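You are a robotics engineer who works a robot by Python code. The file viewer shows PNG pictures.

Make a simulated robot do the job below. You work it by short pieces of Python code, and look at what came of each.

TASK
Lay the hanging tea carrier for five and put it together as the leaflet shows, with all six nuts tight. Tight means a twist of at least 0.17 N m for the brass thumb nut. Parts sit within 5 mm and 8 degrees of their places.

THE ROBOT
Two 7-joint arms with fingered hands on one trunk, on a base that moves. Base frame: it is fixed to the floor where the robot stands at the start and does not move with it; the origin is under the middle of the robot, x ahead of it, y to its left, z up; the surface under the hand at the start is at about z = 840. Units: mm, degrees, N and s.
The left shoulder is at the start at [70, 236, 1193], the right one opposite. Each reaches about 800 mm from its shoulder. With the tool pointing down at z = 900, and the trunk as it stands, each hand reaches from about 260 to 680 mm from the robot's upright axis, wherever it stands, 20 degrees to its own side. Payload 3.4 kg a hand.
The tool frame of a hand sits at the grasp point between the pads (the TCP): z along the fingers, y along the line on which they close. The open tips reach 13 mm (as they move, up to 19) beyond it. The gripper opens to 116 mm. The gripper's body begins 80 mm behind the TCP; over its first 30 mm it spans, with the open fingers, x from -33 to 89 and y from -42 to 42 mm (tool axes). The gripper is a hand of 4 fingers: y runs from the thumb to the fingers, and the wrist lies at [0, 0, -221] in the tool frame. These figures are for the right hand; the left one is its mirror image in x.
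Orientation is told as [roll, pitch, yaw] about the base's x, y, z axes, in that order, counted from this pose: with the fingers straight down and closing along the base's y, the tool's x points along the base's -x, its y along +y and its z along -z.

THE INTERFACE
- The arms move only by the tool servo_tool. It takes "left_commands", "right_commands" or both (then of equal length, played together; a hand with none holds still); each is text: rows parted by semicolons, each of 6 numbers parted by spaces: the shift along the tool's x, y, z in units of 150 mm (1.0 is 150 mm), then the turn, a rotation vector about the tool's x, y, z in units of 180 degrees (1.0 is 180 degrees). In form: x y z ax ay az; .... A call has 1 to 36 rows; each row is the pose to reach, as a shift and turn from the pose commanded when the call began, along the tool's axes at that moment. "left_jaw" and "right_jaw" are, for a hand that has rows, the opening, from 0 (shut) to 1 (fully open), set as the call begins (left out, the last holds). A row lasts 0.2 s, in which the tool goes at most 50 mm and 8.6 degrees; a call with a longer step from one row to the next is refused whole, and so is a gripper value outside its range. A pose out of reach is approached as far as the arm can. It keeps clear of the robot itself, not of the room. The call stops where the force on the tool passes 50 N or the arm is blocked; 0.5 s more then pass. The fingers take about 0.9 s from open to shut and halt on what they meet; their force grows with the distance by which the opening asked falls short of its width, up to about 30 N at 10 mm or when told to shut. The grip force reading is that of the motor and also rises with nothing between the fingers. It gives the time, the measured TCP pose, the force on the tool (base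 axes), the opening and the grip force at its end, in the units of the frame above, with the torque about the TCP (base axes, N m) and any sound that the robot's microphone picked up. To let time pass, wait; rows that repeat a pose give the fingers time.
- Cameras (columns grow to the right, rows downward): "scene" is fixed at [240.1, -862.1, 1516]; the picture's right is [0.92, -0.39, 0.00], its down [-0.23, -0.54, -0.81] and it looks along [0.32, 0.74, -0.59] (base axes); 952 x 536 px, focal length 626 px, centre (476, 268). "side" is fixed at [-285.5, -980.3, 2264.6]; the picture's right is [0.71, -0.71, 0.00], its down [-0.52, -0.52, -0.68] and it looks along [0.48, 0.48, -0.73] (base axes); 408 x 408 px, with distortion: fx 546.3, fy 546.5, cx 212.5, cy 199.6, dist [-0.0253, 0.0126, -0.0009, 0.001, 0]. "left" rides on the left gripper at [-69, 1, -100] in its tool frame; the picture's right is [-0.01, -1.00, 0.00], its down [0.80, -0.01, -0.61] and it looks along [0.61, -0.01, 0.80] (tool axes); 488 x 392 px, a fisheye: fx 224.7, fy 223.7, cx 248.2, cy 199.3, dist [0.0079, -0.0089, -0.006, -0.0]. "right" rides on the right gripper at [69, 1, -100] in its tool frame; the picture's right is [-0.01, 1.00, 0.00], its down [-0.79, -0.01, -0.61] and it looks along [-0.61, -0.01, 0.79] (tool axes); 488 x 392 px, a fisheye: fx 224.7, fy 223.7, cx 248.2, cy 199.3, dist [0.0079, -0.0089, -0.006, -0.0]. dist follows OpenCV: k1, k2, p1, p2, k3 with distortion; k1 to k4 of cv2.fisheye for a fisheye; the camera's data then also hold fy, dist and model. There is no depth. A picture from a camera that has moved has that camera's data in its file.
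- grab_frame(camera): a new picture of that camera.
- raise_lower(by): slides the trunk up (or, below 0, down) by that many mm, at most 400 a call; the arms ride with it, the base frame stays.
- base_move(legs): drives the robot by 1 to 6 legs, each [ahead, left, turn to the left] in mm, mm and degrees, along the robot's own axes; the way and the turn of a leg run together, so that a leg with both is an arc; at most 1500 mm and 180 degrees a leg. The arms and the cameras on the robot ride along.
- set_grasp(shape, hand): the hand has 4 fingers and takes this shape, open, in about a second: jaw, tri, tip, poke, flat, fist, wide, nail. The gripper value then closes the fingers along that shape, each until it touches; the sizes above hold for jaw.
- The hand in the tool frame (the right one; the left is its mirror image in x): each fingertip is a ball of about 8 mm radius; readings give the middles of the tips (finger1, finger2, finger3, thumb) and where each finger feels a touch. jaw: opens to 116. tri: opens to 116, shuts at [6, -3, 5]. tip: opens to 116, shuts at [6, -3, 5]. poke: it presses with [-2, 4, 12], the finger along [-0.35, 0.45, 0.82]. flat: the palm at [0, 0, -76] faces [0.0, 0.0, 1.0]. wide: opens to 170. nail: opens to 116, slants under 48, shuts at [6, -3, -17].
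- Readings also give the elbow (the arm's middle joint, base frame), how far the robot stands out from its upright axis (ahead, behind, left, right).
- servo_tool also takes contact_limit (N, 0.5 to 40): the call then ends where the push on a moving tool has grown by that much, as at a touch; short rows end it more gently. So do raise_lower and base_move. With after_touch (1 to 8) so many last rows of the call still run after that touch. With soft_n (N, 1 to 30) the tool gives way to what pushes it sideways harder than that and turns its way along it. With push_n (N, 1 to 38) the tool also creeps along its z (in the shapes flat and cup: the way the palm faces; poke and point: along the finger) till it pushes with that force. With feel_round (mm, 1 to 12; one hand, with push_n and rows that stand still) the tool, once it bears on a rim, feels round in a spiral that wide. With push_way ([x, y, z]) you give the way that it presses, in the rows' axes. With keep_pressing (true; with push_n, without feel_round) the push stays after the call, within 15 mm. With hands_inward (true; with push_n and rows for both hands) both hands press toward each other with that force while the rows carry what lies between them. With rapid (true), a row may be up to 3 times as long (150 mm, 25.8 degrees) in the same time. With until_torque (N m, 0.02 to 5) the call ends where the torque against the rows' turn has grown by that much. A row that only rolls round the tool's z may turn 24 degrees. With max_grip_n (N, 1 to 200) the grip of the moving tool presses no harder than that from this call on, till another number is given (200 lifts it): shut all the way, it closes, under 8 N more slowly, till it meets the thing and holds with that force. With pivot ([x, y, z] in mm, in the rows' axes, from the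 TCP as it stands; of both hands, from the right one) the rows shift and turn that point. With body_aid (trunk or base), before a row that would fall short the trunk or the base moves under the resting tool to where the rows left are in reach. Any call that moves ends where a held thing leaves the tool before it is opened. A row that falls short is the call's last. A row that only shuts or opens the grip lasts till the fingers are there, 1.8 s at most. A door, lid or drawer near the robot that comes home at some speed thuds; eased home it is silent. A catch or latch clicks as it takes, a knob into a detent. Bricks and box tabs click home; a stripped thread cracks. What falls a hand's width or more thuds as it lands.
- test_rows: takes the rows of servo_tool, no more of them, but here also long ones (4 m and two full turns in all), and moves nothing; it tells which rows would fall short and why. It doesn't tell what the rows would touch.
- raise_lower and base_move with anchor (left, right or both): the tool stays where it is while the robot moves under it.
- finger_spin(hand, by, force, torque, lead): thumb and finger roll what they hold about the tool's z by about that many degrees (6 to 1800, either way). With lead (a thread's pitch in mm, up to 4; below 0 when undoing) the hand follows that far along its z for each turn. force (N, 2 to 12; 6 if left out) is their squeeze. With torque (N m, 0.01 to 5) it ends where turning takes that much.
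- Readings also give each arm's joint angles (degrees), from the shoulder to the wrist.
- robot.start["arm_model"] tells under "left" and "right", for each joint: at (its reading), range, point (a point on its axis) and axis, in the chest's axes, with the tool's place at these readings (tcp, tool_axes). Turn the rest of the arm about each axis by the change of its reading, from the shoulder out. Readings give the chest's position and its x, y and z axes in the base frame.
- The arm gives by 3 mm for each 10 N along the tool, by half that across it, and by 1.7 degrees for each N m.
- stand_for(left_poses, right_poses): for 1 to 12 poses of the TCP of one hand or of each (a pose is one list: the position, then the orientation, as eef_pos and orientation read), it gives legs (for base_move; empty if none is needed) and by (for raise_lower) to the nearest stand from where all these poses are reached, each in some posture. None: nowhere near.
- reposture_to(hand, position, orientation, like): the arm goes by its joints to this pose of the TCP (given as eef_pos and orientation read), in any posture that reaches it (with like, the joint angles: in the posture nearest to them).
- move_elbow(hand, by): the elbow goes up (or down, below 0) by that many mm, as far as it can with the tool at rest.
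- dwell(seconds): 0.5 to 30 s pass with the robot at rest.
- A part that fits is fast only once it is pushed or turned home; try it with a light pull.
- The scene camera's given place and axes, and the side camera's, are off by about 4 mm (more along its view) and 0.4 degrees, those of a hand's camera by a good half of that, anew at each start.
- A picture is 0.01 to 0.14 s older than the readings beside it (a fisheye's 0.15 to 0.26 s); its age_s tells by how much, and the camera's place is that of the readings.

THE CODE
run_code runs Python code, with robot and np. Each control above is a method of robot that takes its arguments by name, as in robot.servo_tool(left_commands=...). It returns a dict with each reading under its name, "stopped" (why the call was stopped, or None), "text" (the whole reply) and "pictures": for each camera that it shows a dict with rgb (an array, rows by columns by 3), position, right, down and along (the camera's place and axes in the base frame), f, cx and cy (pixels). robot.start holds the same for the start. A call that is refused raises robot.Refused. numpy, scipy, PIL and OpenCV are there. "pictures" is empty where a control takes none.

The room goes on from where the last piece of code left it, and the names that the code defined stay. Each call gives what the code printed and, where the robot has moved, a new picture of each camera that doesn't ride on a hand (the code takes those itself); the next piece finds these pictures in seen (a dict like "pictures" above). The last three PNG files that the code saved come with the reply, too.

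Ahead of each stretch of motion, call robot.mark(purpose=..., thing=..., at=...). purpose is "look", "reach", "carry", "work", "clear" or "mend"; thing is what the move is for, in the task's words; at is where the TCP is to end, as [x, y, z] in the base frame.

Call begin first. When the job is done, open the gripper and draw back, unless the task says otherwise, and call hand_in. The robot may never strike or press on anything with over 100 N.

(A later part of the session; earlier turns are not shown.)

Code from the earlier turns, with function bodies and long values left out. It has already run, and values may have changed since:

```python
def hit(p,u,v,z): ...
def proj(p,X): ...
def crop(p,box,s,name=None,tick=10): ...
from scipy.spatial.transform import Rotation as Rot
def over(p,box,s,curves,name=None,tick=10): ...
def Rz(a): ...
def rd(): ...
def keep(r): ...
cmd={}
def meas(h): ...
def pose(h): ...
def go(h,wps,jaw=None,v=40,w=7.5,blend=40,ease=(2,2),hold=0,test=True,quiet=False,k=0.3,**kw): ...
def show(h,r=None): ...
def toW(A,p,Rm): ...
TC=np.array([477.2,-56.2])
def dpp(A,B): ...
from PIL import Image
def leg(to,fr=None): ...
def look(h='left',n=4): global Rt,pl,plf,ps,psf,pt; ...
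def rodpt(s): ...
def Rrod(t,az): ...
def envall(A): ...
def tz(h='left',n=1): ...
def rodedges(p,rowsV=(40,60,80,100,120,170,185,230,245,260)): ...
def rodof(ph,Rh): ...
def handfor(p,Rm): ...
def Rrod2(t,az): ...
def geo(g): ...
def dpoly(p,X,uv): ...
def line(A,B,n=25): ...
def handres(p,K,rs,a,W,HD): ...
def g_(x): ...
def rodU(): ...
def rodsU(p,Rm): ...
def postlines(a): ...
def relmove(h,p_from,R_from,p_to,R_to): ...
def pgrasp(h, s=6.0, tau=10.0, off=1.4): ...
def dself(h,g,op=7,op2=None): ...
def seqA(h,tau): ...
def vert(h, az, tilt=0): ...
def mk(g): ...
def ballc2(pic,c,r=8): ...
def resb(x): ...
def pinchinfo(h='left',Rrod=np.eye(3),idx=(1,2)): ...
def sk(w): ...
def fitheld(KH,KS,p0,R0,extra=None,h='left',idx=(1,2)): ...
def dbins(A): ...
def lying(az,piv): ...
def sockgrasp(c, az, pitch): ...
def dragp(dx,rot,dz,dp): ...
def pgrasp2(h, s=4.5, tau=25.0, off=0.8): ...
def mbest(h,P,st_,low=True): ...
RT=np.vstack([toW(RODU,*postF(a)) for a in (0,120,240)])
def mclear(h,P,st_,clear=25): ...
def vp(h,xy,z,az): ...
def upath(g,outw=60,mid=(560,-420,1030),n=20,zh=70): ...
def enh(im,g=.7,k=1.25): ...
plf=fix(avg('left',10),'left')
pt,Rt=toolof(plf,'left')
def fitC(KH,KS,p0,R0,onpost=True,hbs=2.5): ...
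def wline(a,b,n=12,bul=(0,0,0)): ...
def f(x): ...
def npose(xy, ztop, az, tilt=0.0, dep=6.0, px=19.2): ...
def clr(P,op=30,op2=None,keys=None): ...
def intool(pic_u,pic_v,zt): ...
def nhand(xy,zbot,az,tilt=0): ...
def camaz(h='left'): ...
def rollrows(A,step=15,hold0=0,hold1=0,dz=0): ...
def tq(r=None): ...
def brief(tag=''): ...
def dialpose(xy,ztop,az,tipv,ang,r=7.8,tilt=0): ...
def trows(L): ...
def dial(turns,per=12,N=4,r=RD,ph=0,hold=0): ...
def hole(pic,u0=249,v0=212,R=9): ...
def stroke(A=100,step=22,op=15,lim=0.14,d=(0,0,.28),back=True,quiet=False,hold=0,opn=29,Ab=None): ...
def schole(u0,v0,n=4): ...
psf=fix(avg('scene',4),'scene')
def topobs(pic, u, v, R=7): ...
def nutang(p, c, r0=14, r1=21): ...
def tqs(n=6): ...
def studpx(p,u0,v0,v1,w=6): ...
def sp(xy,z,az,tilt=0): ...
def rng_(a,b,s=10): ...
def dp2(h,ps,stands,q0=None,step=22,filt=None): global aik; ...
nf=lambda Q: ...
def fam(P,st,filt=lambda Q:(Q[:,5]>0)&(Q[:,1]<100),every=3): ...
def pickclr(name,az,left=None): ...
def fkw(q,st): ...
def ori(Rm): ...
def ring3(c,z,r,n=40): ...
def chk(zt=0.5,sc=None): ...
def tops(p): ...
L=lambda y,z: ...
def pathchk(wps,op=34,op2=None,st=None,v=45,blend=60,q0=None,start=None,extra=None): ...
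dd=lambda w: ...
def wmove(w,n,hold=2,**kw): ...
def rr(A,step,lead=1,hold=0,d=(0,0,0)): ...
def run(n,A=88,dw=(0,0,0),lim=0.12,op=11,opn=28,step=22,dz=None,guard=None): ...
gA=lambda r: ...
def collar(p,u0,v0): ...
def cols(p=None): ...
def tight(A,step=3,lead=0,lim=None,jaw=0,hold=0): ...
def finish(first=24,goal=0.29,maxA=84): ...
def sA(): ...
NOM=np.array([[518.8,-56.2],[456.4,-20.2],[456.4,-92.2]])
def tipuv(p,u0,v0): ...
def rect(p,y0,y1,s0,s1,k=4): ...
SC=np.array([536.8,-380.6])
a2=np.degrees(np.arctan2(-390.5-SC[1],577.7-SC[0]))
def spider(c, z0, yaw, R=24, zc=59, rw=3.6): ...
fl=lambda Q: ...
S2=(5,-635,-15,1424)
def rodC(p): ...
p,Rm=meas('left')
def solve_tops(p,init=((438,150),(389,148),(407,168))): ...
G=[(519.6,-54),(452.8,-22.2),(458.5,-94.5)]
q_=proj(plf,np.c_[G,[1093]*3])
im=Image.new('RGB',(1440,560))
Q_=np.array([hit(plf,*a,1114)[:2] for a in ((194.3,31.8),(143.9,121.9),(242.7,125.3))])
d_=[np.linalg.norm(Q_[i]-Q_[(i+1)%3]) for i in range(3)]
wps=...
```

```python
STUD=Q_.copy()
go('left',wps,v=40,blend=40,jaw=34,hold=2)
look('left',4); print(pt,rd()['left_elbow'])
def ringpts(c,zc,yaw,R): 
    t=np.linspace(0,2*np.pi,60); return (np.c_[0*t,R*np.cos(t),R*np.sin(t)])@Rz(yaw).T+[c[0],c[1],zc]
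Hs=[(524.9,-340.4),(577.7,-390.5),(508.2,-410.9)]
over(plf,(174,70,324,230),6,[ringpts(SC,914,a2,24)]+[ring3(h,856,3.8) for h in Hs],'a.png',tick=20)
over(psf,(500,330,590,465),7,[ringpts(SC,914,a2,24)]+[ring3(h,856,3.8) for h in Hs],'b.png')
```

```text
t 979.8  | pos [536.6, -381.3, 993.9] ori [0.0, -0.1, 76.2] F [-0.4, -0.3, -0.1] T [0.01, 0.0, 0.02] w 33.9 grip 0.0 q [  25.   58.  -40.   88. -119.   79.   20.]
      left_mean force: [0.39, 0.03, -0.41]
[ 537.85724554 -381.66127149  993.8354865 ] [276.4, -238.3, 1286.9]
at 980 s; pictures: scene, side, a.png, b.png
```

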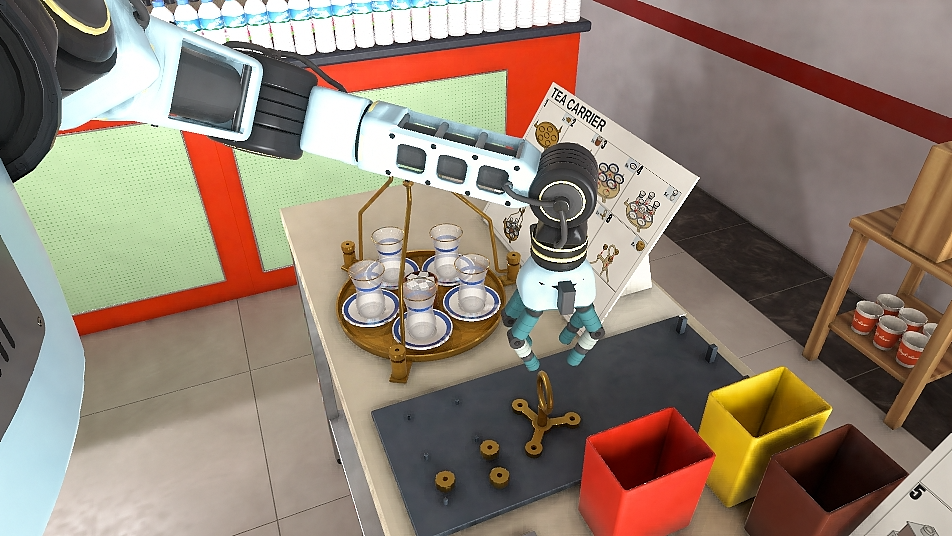

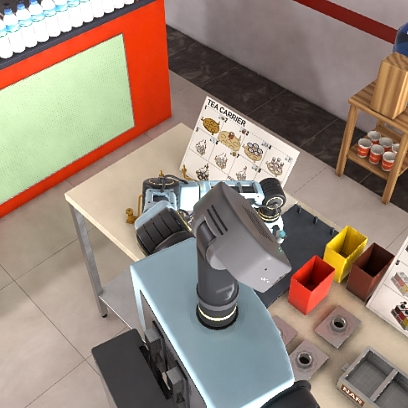

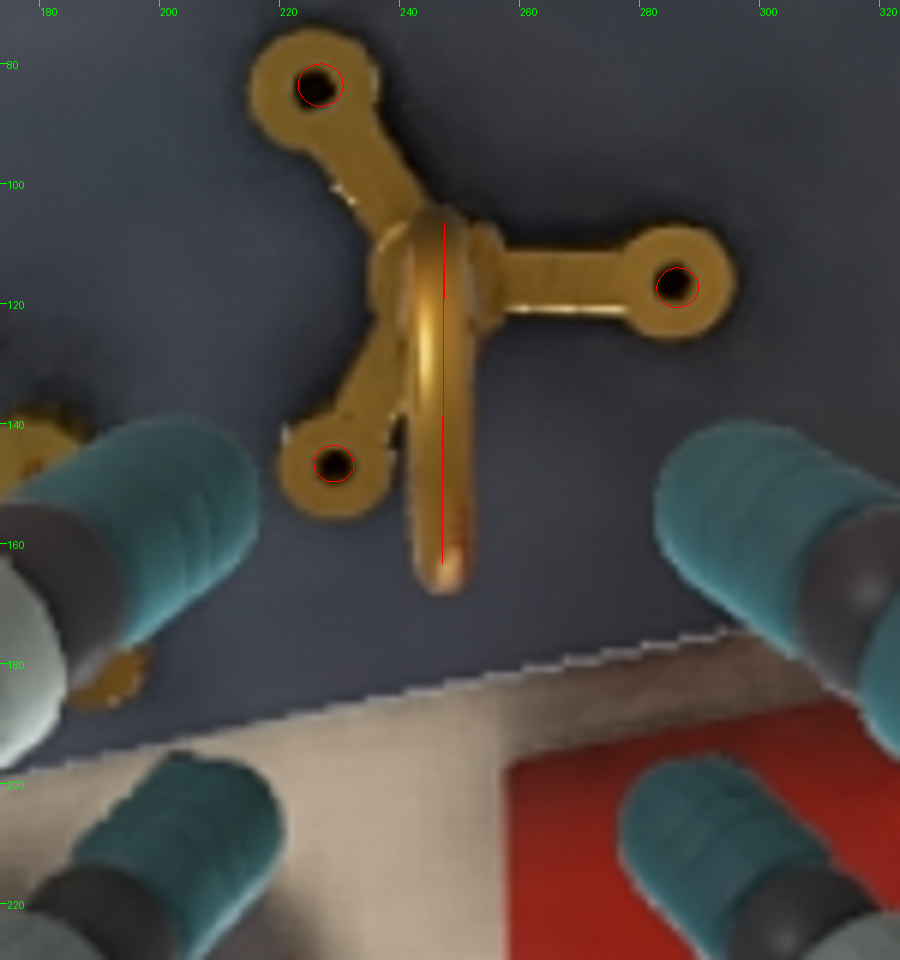

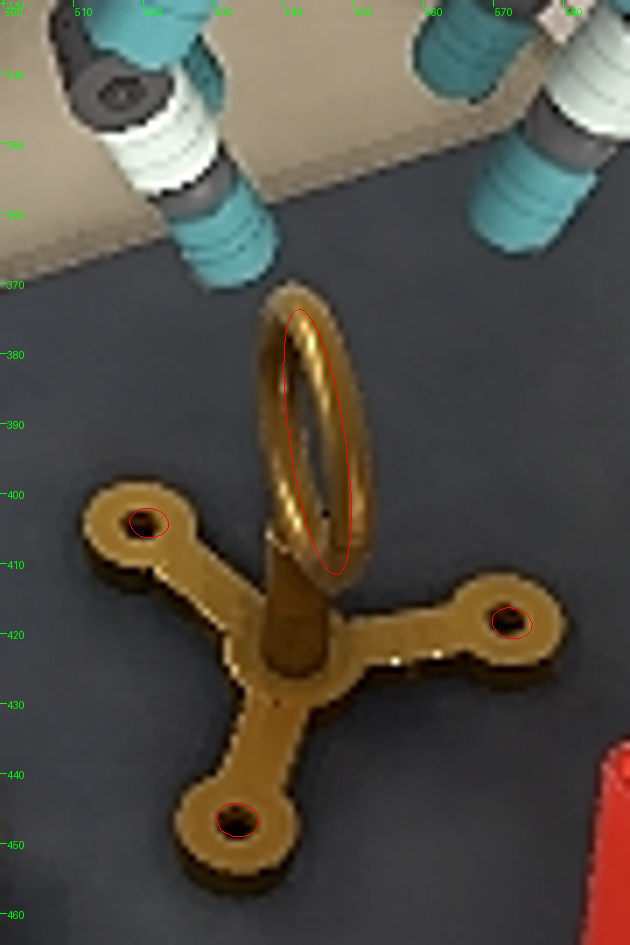

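```python
hs=[hole(plf,*a,7) for a in ((226,84),(286,116),(229,147))]; W_=np.array([hit(plf,h[0],h[1],856) for h in hs]); c_=W_.mean(0); print(hs,W_.round(1),c_)
yaw=np.degrees(np.angle(np.mean([np.exp(1j*3*np.arctan2(*(w-c_)[1::-1])) for w in W_])))/3; print(yaw,[np.linalg.norm(w-c_).round(1) for w in W_])
Rm=vert('left',90+yaw); tgt=np.r_[c_[:2]+0.5*(meas('left')[0]-pt)[:2],921]
go('left',[(tgt,Rm)],v=22,ease=(1,3),hold=2)
look('left',3); print(pt)
over(plf,(154,90,344,260),5,[ringpts(c_,915,yaw,24)]+[ring3(h,856,3.5) for h in W_],'a.png',tick=20)
crop(psf,(500,345,600,465),7,'b.png')
```

```text
[(np.float64(225.76745087900724), np.float64(84.44066701137538), np.int64(35)), (np.float64(285.68508863399376), np.float64(116.6514598540146), np.int64(30)), (np.float64(229.33910034602076), np.float64(147.3477508650519), np.int64(26))] [[ 523.5 -340.9  856. ]
 [ 577.  -389.4  856. ]
 [ 508.3 -411.6  856. ]] [ 536.27817691 -380.63682223  856.        ]
-12.158722951682433 [np.float64(41.8), np.float64(41.7), np.float64(41.8)]
t 981.5  | pos [538.2, -380.7, 923.0] ori [0.4, 0.3, 77.6] F [-0.9, 0.2, 0.0] T [0.0, -0.01, 0.01] w 33.9 grip 0.1 q [  24.   50.  -43.   74. -123.   71.   16.]
      left_mean force: [0.22, -0.41, 0.23]
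[ 537.53694664 -380.45645851  921.90852729]
at 982 s; pictures: scene, side, a.png, b.png
```

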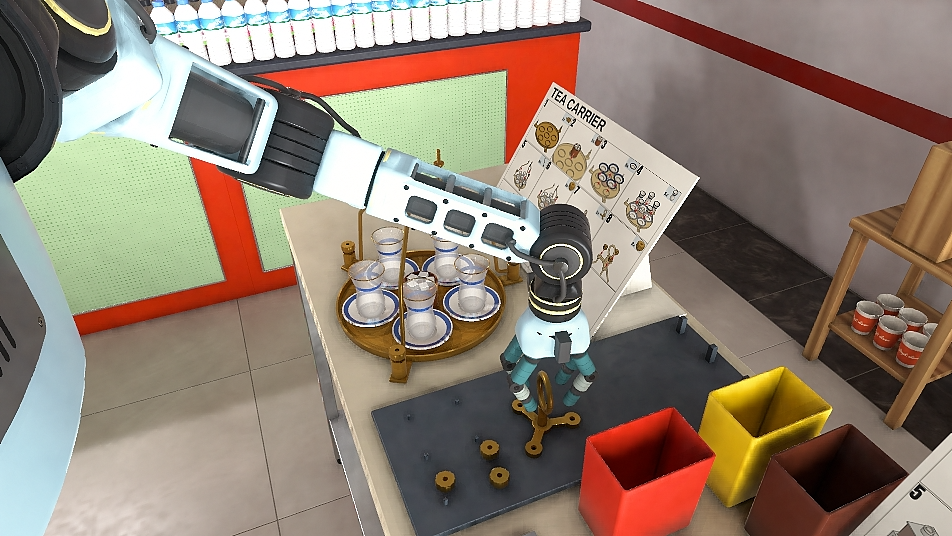

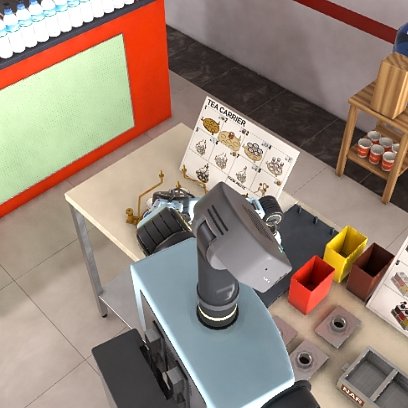

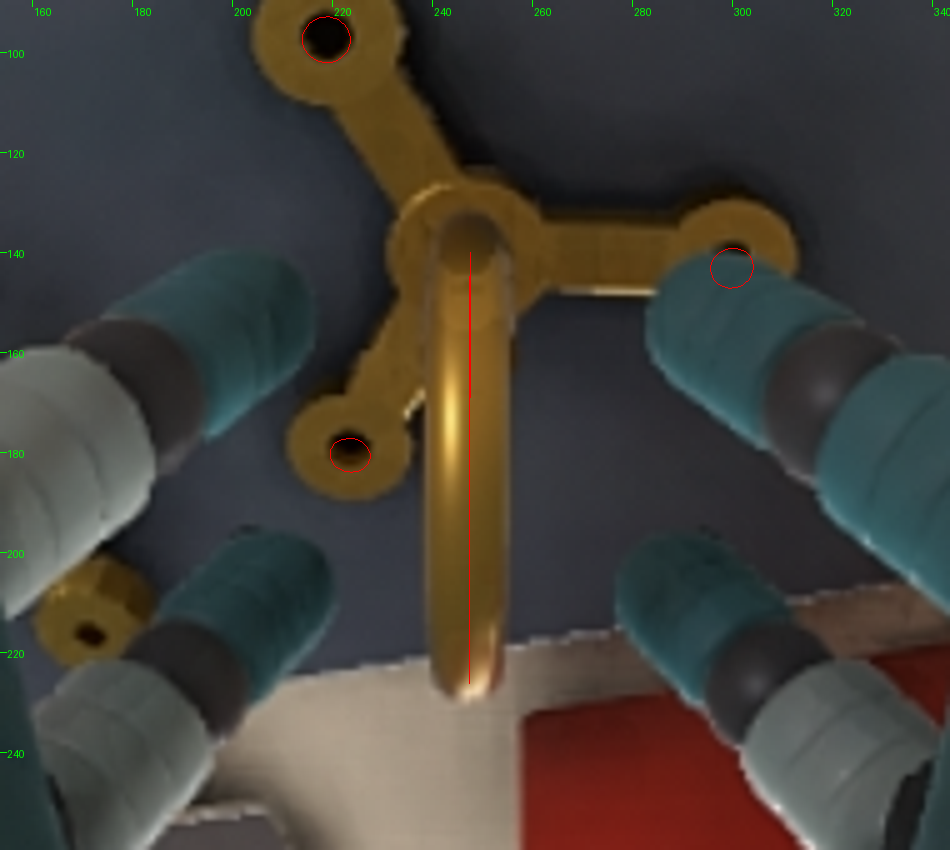

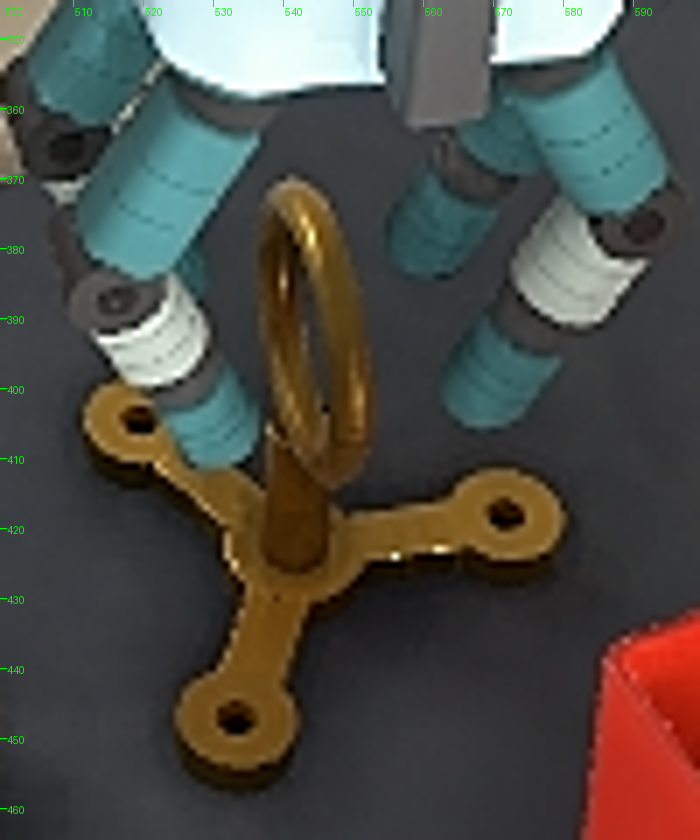

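```python
r=keep(robot.servo_tool(left_commands='; '.join(['0 %.5f %.5f 0 0 0'%(0.9/150,1.5/150)]*4),left_jaw=0,max_grip_n=16)); brief('grip'); cmd.clear(); print(r.get('left_touch'),r['left_fingertips'])
look('left',1); g0=plf
robot.mark(purpose='carry',thing='spider with the ring',at=[*TC,1160])
p,Rm=meas('left')
go('left',[(p+[0,0,50],Rm)],v=14,ease=(3,1),hold=2)
look('left',2); print(pt)
im=Image.new('RGB',(1520,760)); im.paste(crop(g0,(154,70,344,260),4,tick=20),(0,0)); im.paste(crop(plf,(154,70,344,260),4,tick=20),(760,0)); im.save('a.png')
```

```text
grip t 982.9 az 77.7 z 922.4 F [0.02, 0.0, 0.31] tq 0.04 w 0.2 N 14.3  []
[[-22.7, 4.5, 6.5], [21.4, 3.4, 6.5], [21.9, -2.9, 6.9], [-21.8, -2.9, 5.9]] [[-19.3, 8.7, 5.1], [19.7, 9.9, 6.1], [18.8, -7.8, 5.9], [-18.7, -8.6, 5.5]]
t 984.9  | pos [535.2, -379.6, 972.0] ori [0.2, 0.1, 78.1] F [0.2, -0.1, -1.7] T [0.01, 0.0, 0.02] w 1.6 grip 16.7 q [  24.   56.  -41.   84. -120.   76.   20.]
      left_mean force: [0.0, 0.0, -1.49] / left_touch: [[-21.0, 3.9, 5.1], [20.9, 3.4, 5.2], [21.5, -2.9, 4.7], [-21.2, -2.9, 3.2]]
[ 536.4808924  -380.0981663   970.86496703]
at 985 s; pictures: scene, side, a.png
```

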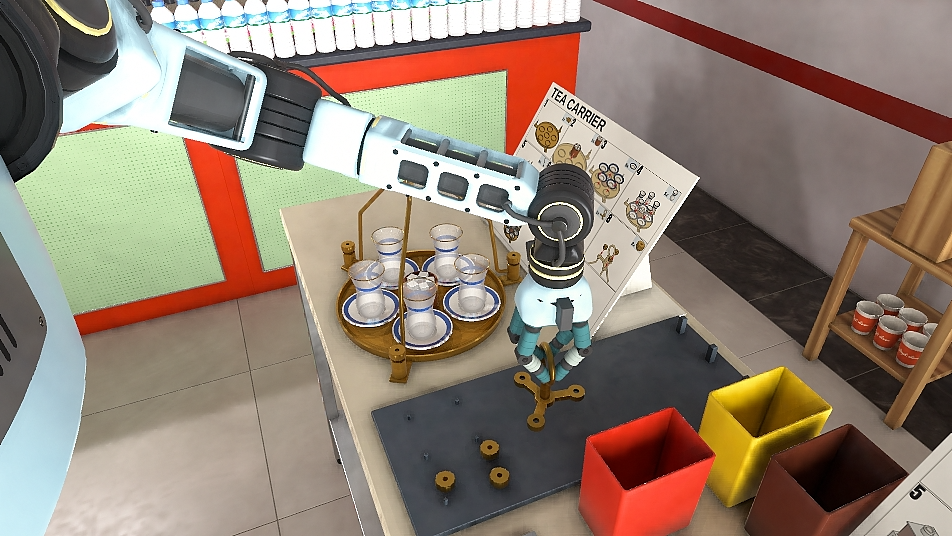

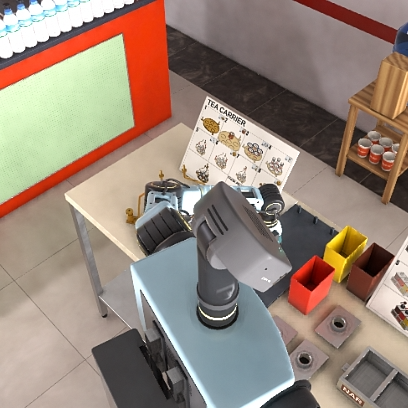

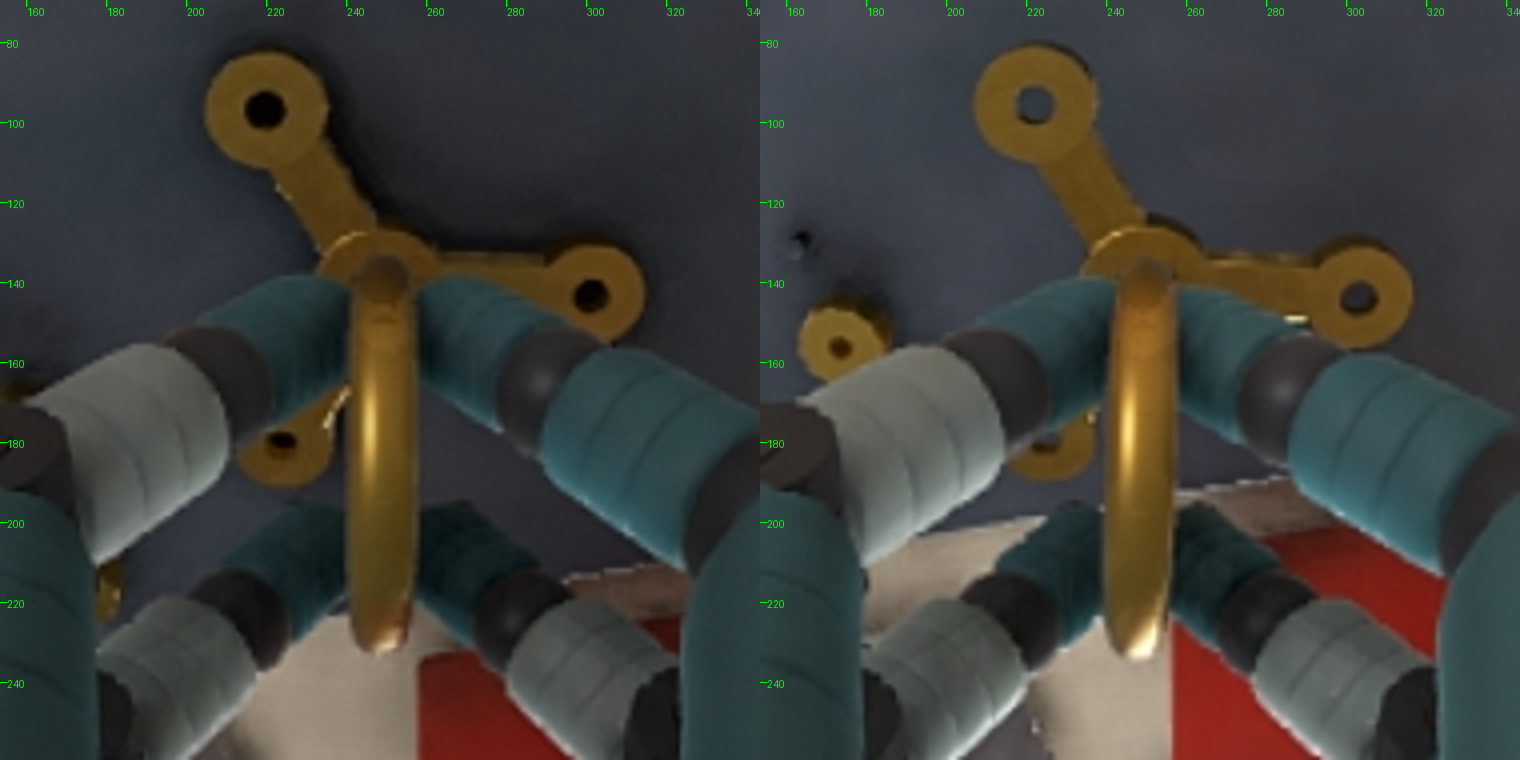

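```python
p,Rm=pose('left'); CT=np.array([476.5,-57.0])
wps=[(np.array([520,-340,1130.]),vert('left',82)),(np.array([490,-190,1225.]),vert('left',90)),(np.r_[CT[0],CT[1]-25,1218.],vert('left',95)),(np.r_[CT,1201.],vert('left',95))]
ps,qs=pathchk(wps,op=2,v=32,blend=50)
spl=spider((0,0),-72,0); spl_t=spl.copy(); spl_t[:,:3]=spl[:,:3]@vert('left',90)
print('spider clearance',[round(dpp(toW(spl_t,*P),RT)) for P in ps])
go('left',wps,v=32,blend=50,ease=(2,3),hold=3)
look('left',3); print(pt,rd()['left_elbow'])
im=Image.new('RGB',(1520,760)); im.paste(crop(plf,(174,60,334,220),4.75,tick=20),(0,0)); im.paste(crop(psf,(375,110,460,195),8.9),(760,0)); im.save('a.png')
```

```text
17 rows {'leaf': 190, 'glass': 194, 'bins': 91, 'table': 125, 'spider': 32, 'rod3': 83, 'rod1': 78, 'rod2': 77, 'nutB': 328, 'nutC': 197, 'nutA': 304} arm 210 err 0.0 margin 7 [ 28. 105. -48.  70. -71.  77. -12.]
every row is in reach
left fingertips at the last pose, as now bent (base frame): [[467.0, -39.0, 1196.0], [469.0, -77.0, 1196.0], [484.0, -76.0, 1196.0], [481.0, -39.0, 1197.0]]
spider clearance [170, 171, 174, 168, 166, 164, 156, 143, 119, 97, 74, 54, 39, 34, 32, 21, 15]
t 990.6  | pos [473.9, -57.3, 1200.7] ori [0.0, -0.1, 94.9] F [-0.2, 0.5, -3.0] T [0.0, -0.01, -0.01] w 1.5 grip 15.8 q [ 24. 107. -47.  71. -68.  76. -12.]
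      left_mean force: [-0.2, -0.02, -1.93] / left_touch: [[-21.8, 3.6, 4.0], [20.0, 3.1, 3.6], [20.7, -3.5, 4.5], [-21.8, -3.2, 4.6]]
[ 475.00099672  -57.01085704 1199.88327257] [194.7, -172.7, 1486.7]
at 991 s; pictures: scene, side, a.png
```

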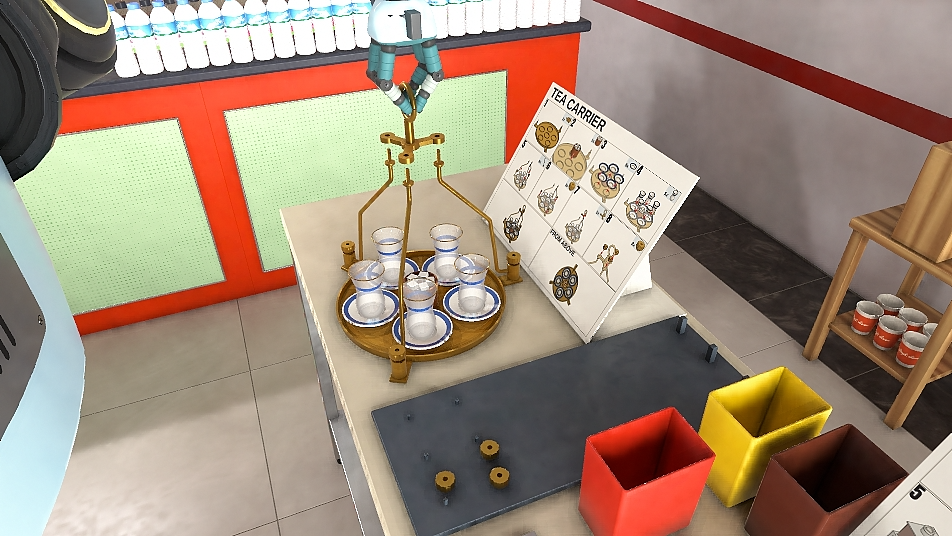

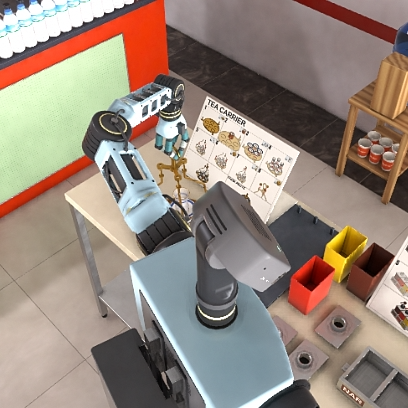

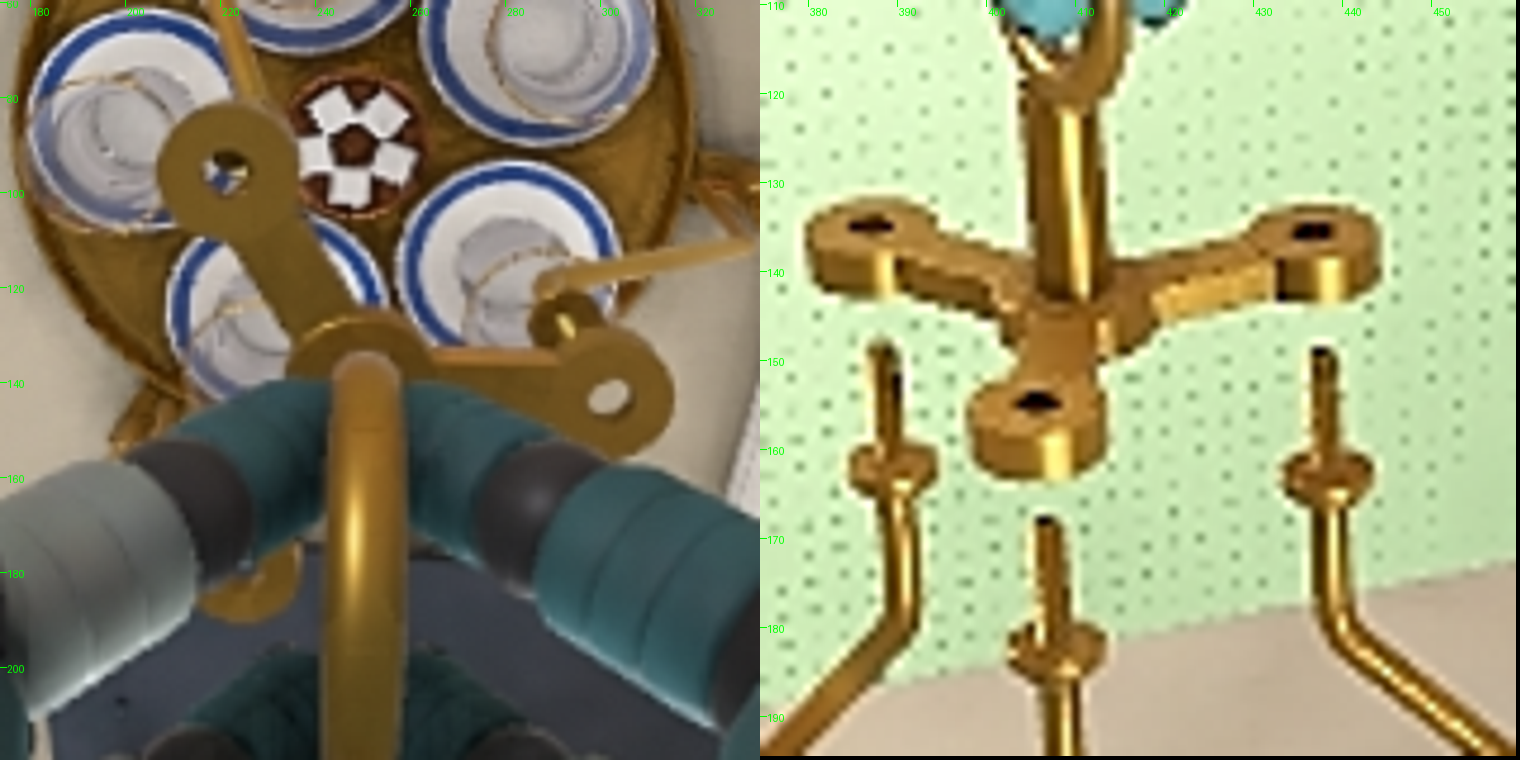

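```python
from scipy.optimize import least_squares
def darkc(p,u0,v0,ru=4,rv=2):
    a=p['rgb'].astype(float).sum(2); u0,v0=int(round(u0)),int(round(v0)); w=a[v0-rv:v0+rv+1,u0-ru:u0+ru+1]; wt=np.clip(np.percentile(w,65)*.75-w,0,None); yy,xx=np.mgrid[-rv:rv+1,-ru:ru+1]
    return u0+(wt*xx).sum()/wt.sum(),v0+(wt*yy).sum()/wt.sum()
sh=np.array([darkc(psf,*a) for a in ((437,135.6),(387,135),(406,155))]); stp=np.array([tipuv(psf,*a) for a in ((438,152),(389,151),(407,170))]); print(sh.round(2).tolist(),stp.tolist())
im=Image.new('RGB',(1500,750)); im.paste(crop(plf,(200,72,250,122),15),(0,0)); im.paste(crop(plf,(275,112,325,162),15),(750,0)); im.save('a.png')
tri3=lambda: np.array([Rz(a)@[41.8,0,0] for a in (0,120,240)])
def fitsp(sh,stu,hh,colA,tipB=None):
    def geo(x):
        Rs=Rot.from_euler('xyz',x[3:6],degrees=True).as_matrix(); Hh=x[:3]+tri3()@Rs.T
        Ss=np.r_[x[6:8],x[8]]+tri3()@Rz(x[9]).T; return Rs,Hh,Ss
    def f(x):
        Rs,Hh,Ss=geo(x); b=x[10:12]; r_=[((proj(psf,Hh)+b-sh)/.2).ravel(),(proj(psf,Ss-[0,0,8])[:,0]+b[0]-stu[:,0])/.25,(proj(psf,Ss)[:,1]+b[1]-stu[:,1]-0.6)/.4]
        r_.append(((proj(plf,Hh[:2])-hh)/.4).ravel())
        if colA is not None: r_.append((proj(plf,Ss[:1]-[0,0,20.5])[0]-colA)/.5)
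        if tipB is not None: r_.append((proj(plf,Ss[1:2])[0]-tipB)/.7)
        rc=Rt.T@(x[:3]+Rs@[0,0,59]-pt); r_.append((rc-[0,0.3,6.3])/[.8,.8,1.2]); r_.append(b/2.5)
        return np.concatenate(r_)
    s=least_squares(f,[476,-57,pt[2]-65,0,0,5,476,-57,1114,5,0,0]); Rs,Hh,Ss=geo(s.x); print(s.x.round(2),'cost',round(s.cost,1),s.fun.round(1))
    B_=Hh-Rs[:,2]*6.5; print('stud - hole underside',(Ss-B_).round(2).tolist()); return s.x,Ss-B_
stu=np.array([(437.84,149.25),(388.46,148.41),(407.14,167.83)])
x_,e_=fitsp(sh,stu,np.array([(302.6,143.6),(221.5,95.6)]),np.array([292.8,128.4]))
```

```text
[[436.69, 135.54], [387.02, 134.82], [405.72, 154.72]] [[438.02, 149.64], [389.05, 148.4], [407.32, 168.1]]
[ 4.75710e+02 -5.59600e+01  1.13553e+03  6.90000e-01 -6.00000e-01
  4.12000e+00  4.75180e+02 -5.79200e+01  1.11465e+03  4.22000e+00
  9.40000e-01 -9.00000e-02] cost 4.7 [-0.7 -0.1  0.5  0.1 -0.3  0.3 -1.4  1.6  0.4 -0.6 -0.6  0.7  0.3 -0.1
  0.2  0.4 -1.  -0.2 -0.4 -0.6 -0.8  0.4 -0. ]
stud - hole underside [[-0.59, -1.97, -14.81], [-0.64, -2.08, -14.59], [-0.53, -2.08, -13.72]]
at 991 s; pictures: a.png
```

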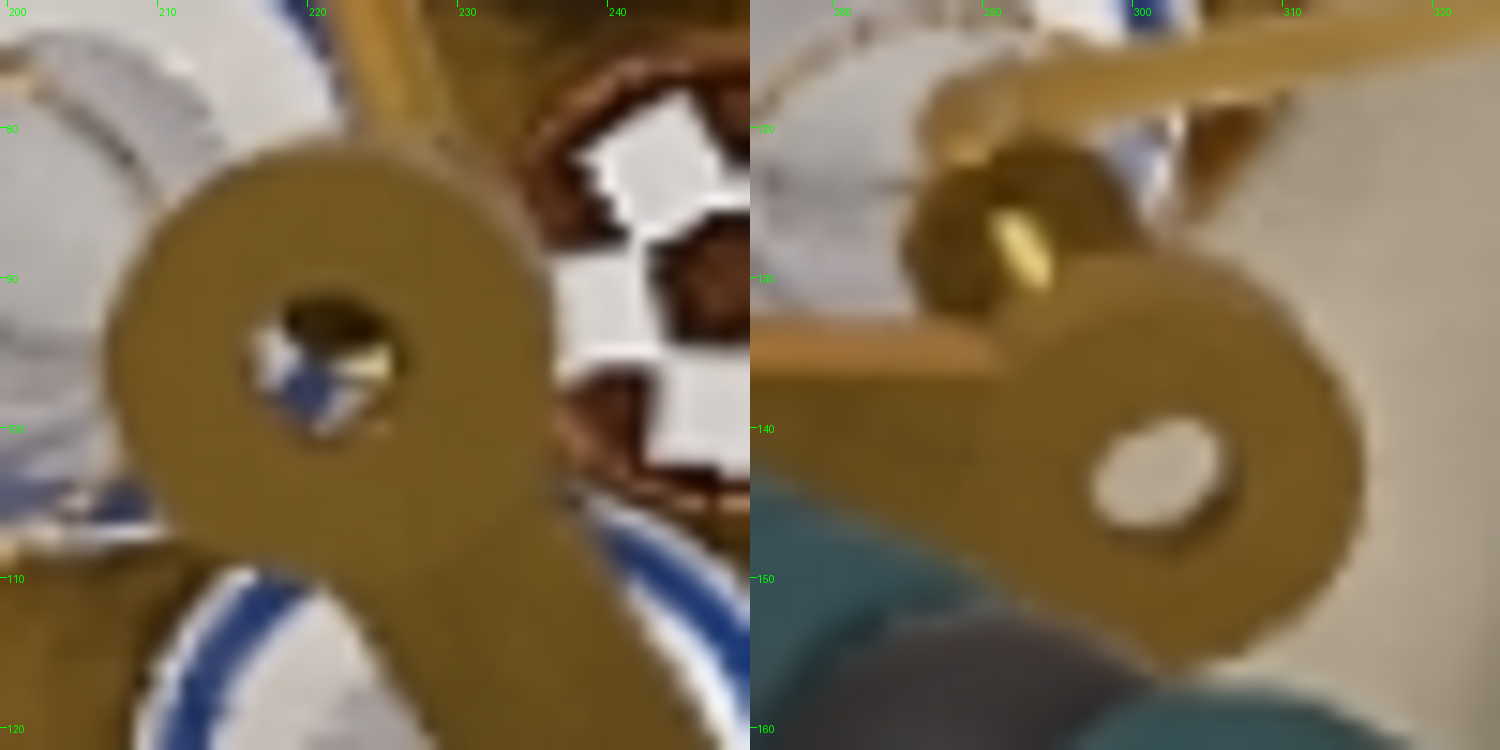

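```python
print(proj(plf,(np.r_[x_[6:9]]+tri3()@Rz(x_[9]).T)[1:2]))
wmove([-0.6,-2.0,-11.3],4,hold=3,contact_limit=3)
look('left',3); print(pt)
sh=np.array([darkc(psf,*a) for a in ((437.3,142.5),(388,142),(407,162))]); print(sh.round(2).tolist())
im=Image.new('RGB',(1500,1450)); im.paste(crop(plf,(200,72,250,122),15),(0,0)); im.paste(crop(plf,(275,112,325,162),15),(750,0)); im.paste(crop(psf,(375,128,455,192),11),(0,750)); im.save('a.png')
```

```text
[[223.44426202  93.29128979]]
move t 992.7 az 94.9 z 1188.8 F [0.26, -0.37, -2.08] tq 0.006 w 1.7 N 16.2  []
[ 475.30406065  -57.53653965 1189.71465302]
[[437.05, 142.82], [387.58, 142.25], [406.17, 162.41]]
at 993 s; pictures: scene, side, a.png
```

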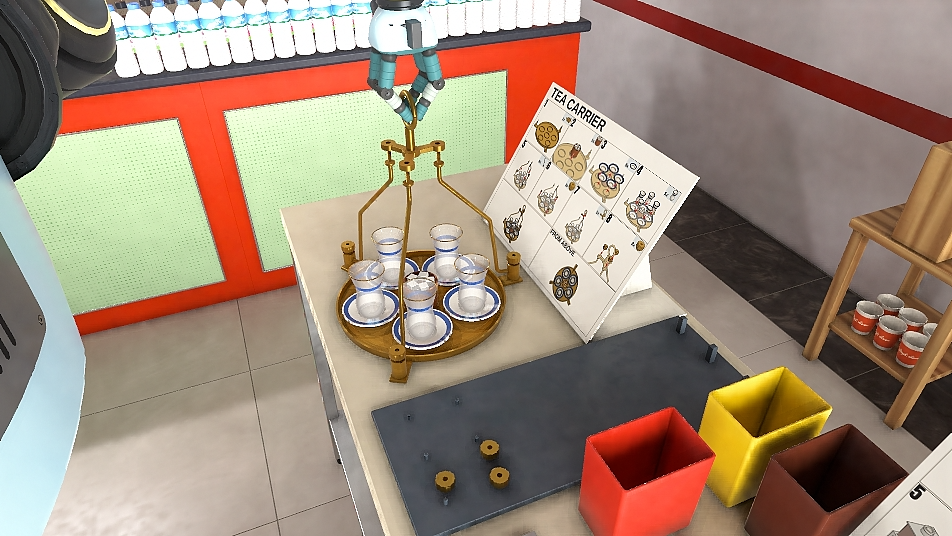

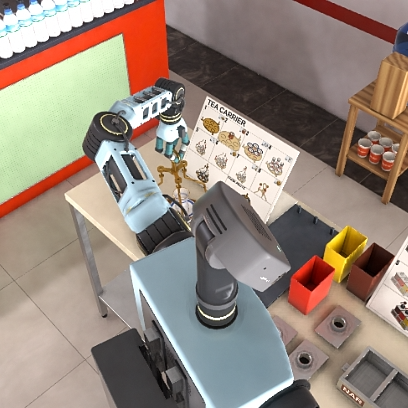

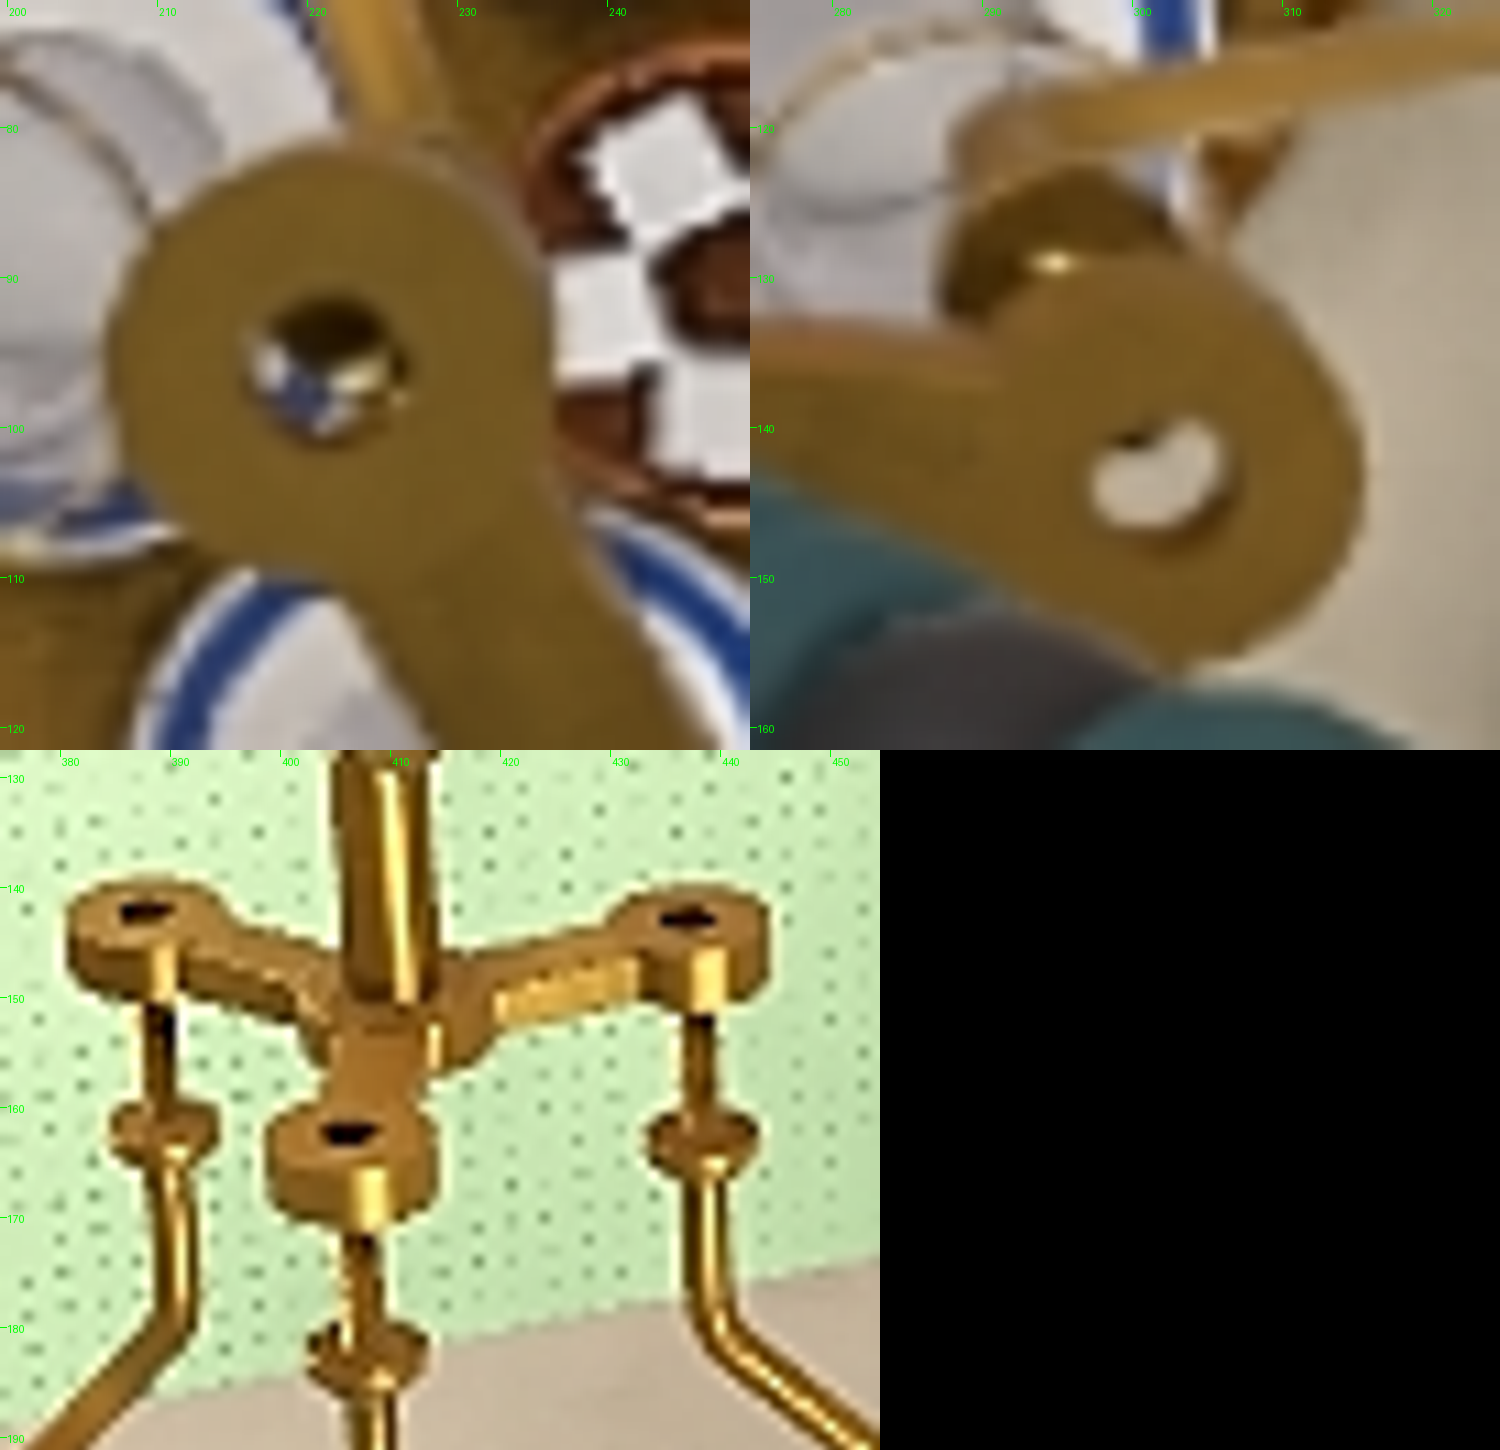

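```python
r=wmove([-0.25,0,-10],5,hold=2,contact_limit=2.5)
if not r['stopped']:
    r=wmove([0,0,-14.5],6,hold=2,contact_limit=2.5)
look('left',3); print(pt,r.get('left_touch'))
im=Image.new('RGB',(1500,1450)); im.paste(crop(plf,(200,72,250,122),15),(0,0)); im.paste(crop(plf,(275,112,325,162),15),(750,0)); im.paste(crop(psf,(375,128,455,192),11),(0,750)); im.save('a.png')
```

```text
move t 994.7 az 94.9 z 1178.2 F [0.12, 0.26, -1.94] tq -0.003 w 1.7 N 16.0  []
move t 996.6 az 94.9 z 1166.2 F [-0.1, 0.8, -2.0] tq -0.009 w 2.0 N 16.2 STOP stopped in row 7 (left hand): the force on the tool changed by as much []
[ 475.4814805   -59.0519502  1166.11682636] [[-22.1, 3.2, 4.1], [20.3, 3.3, 4.4], [21.0, -3.4, 4.3], [-20.8, -4.3, 3.8]]
at 997 s; pictures: scene, side, a.png
```

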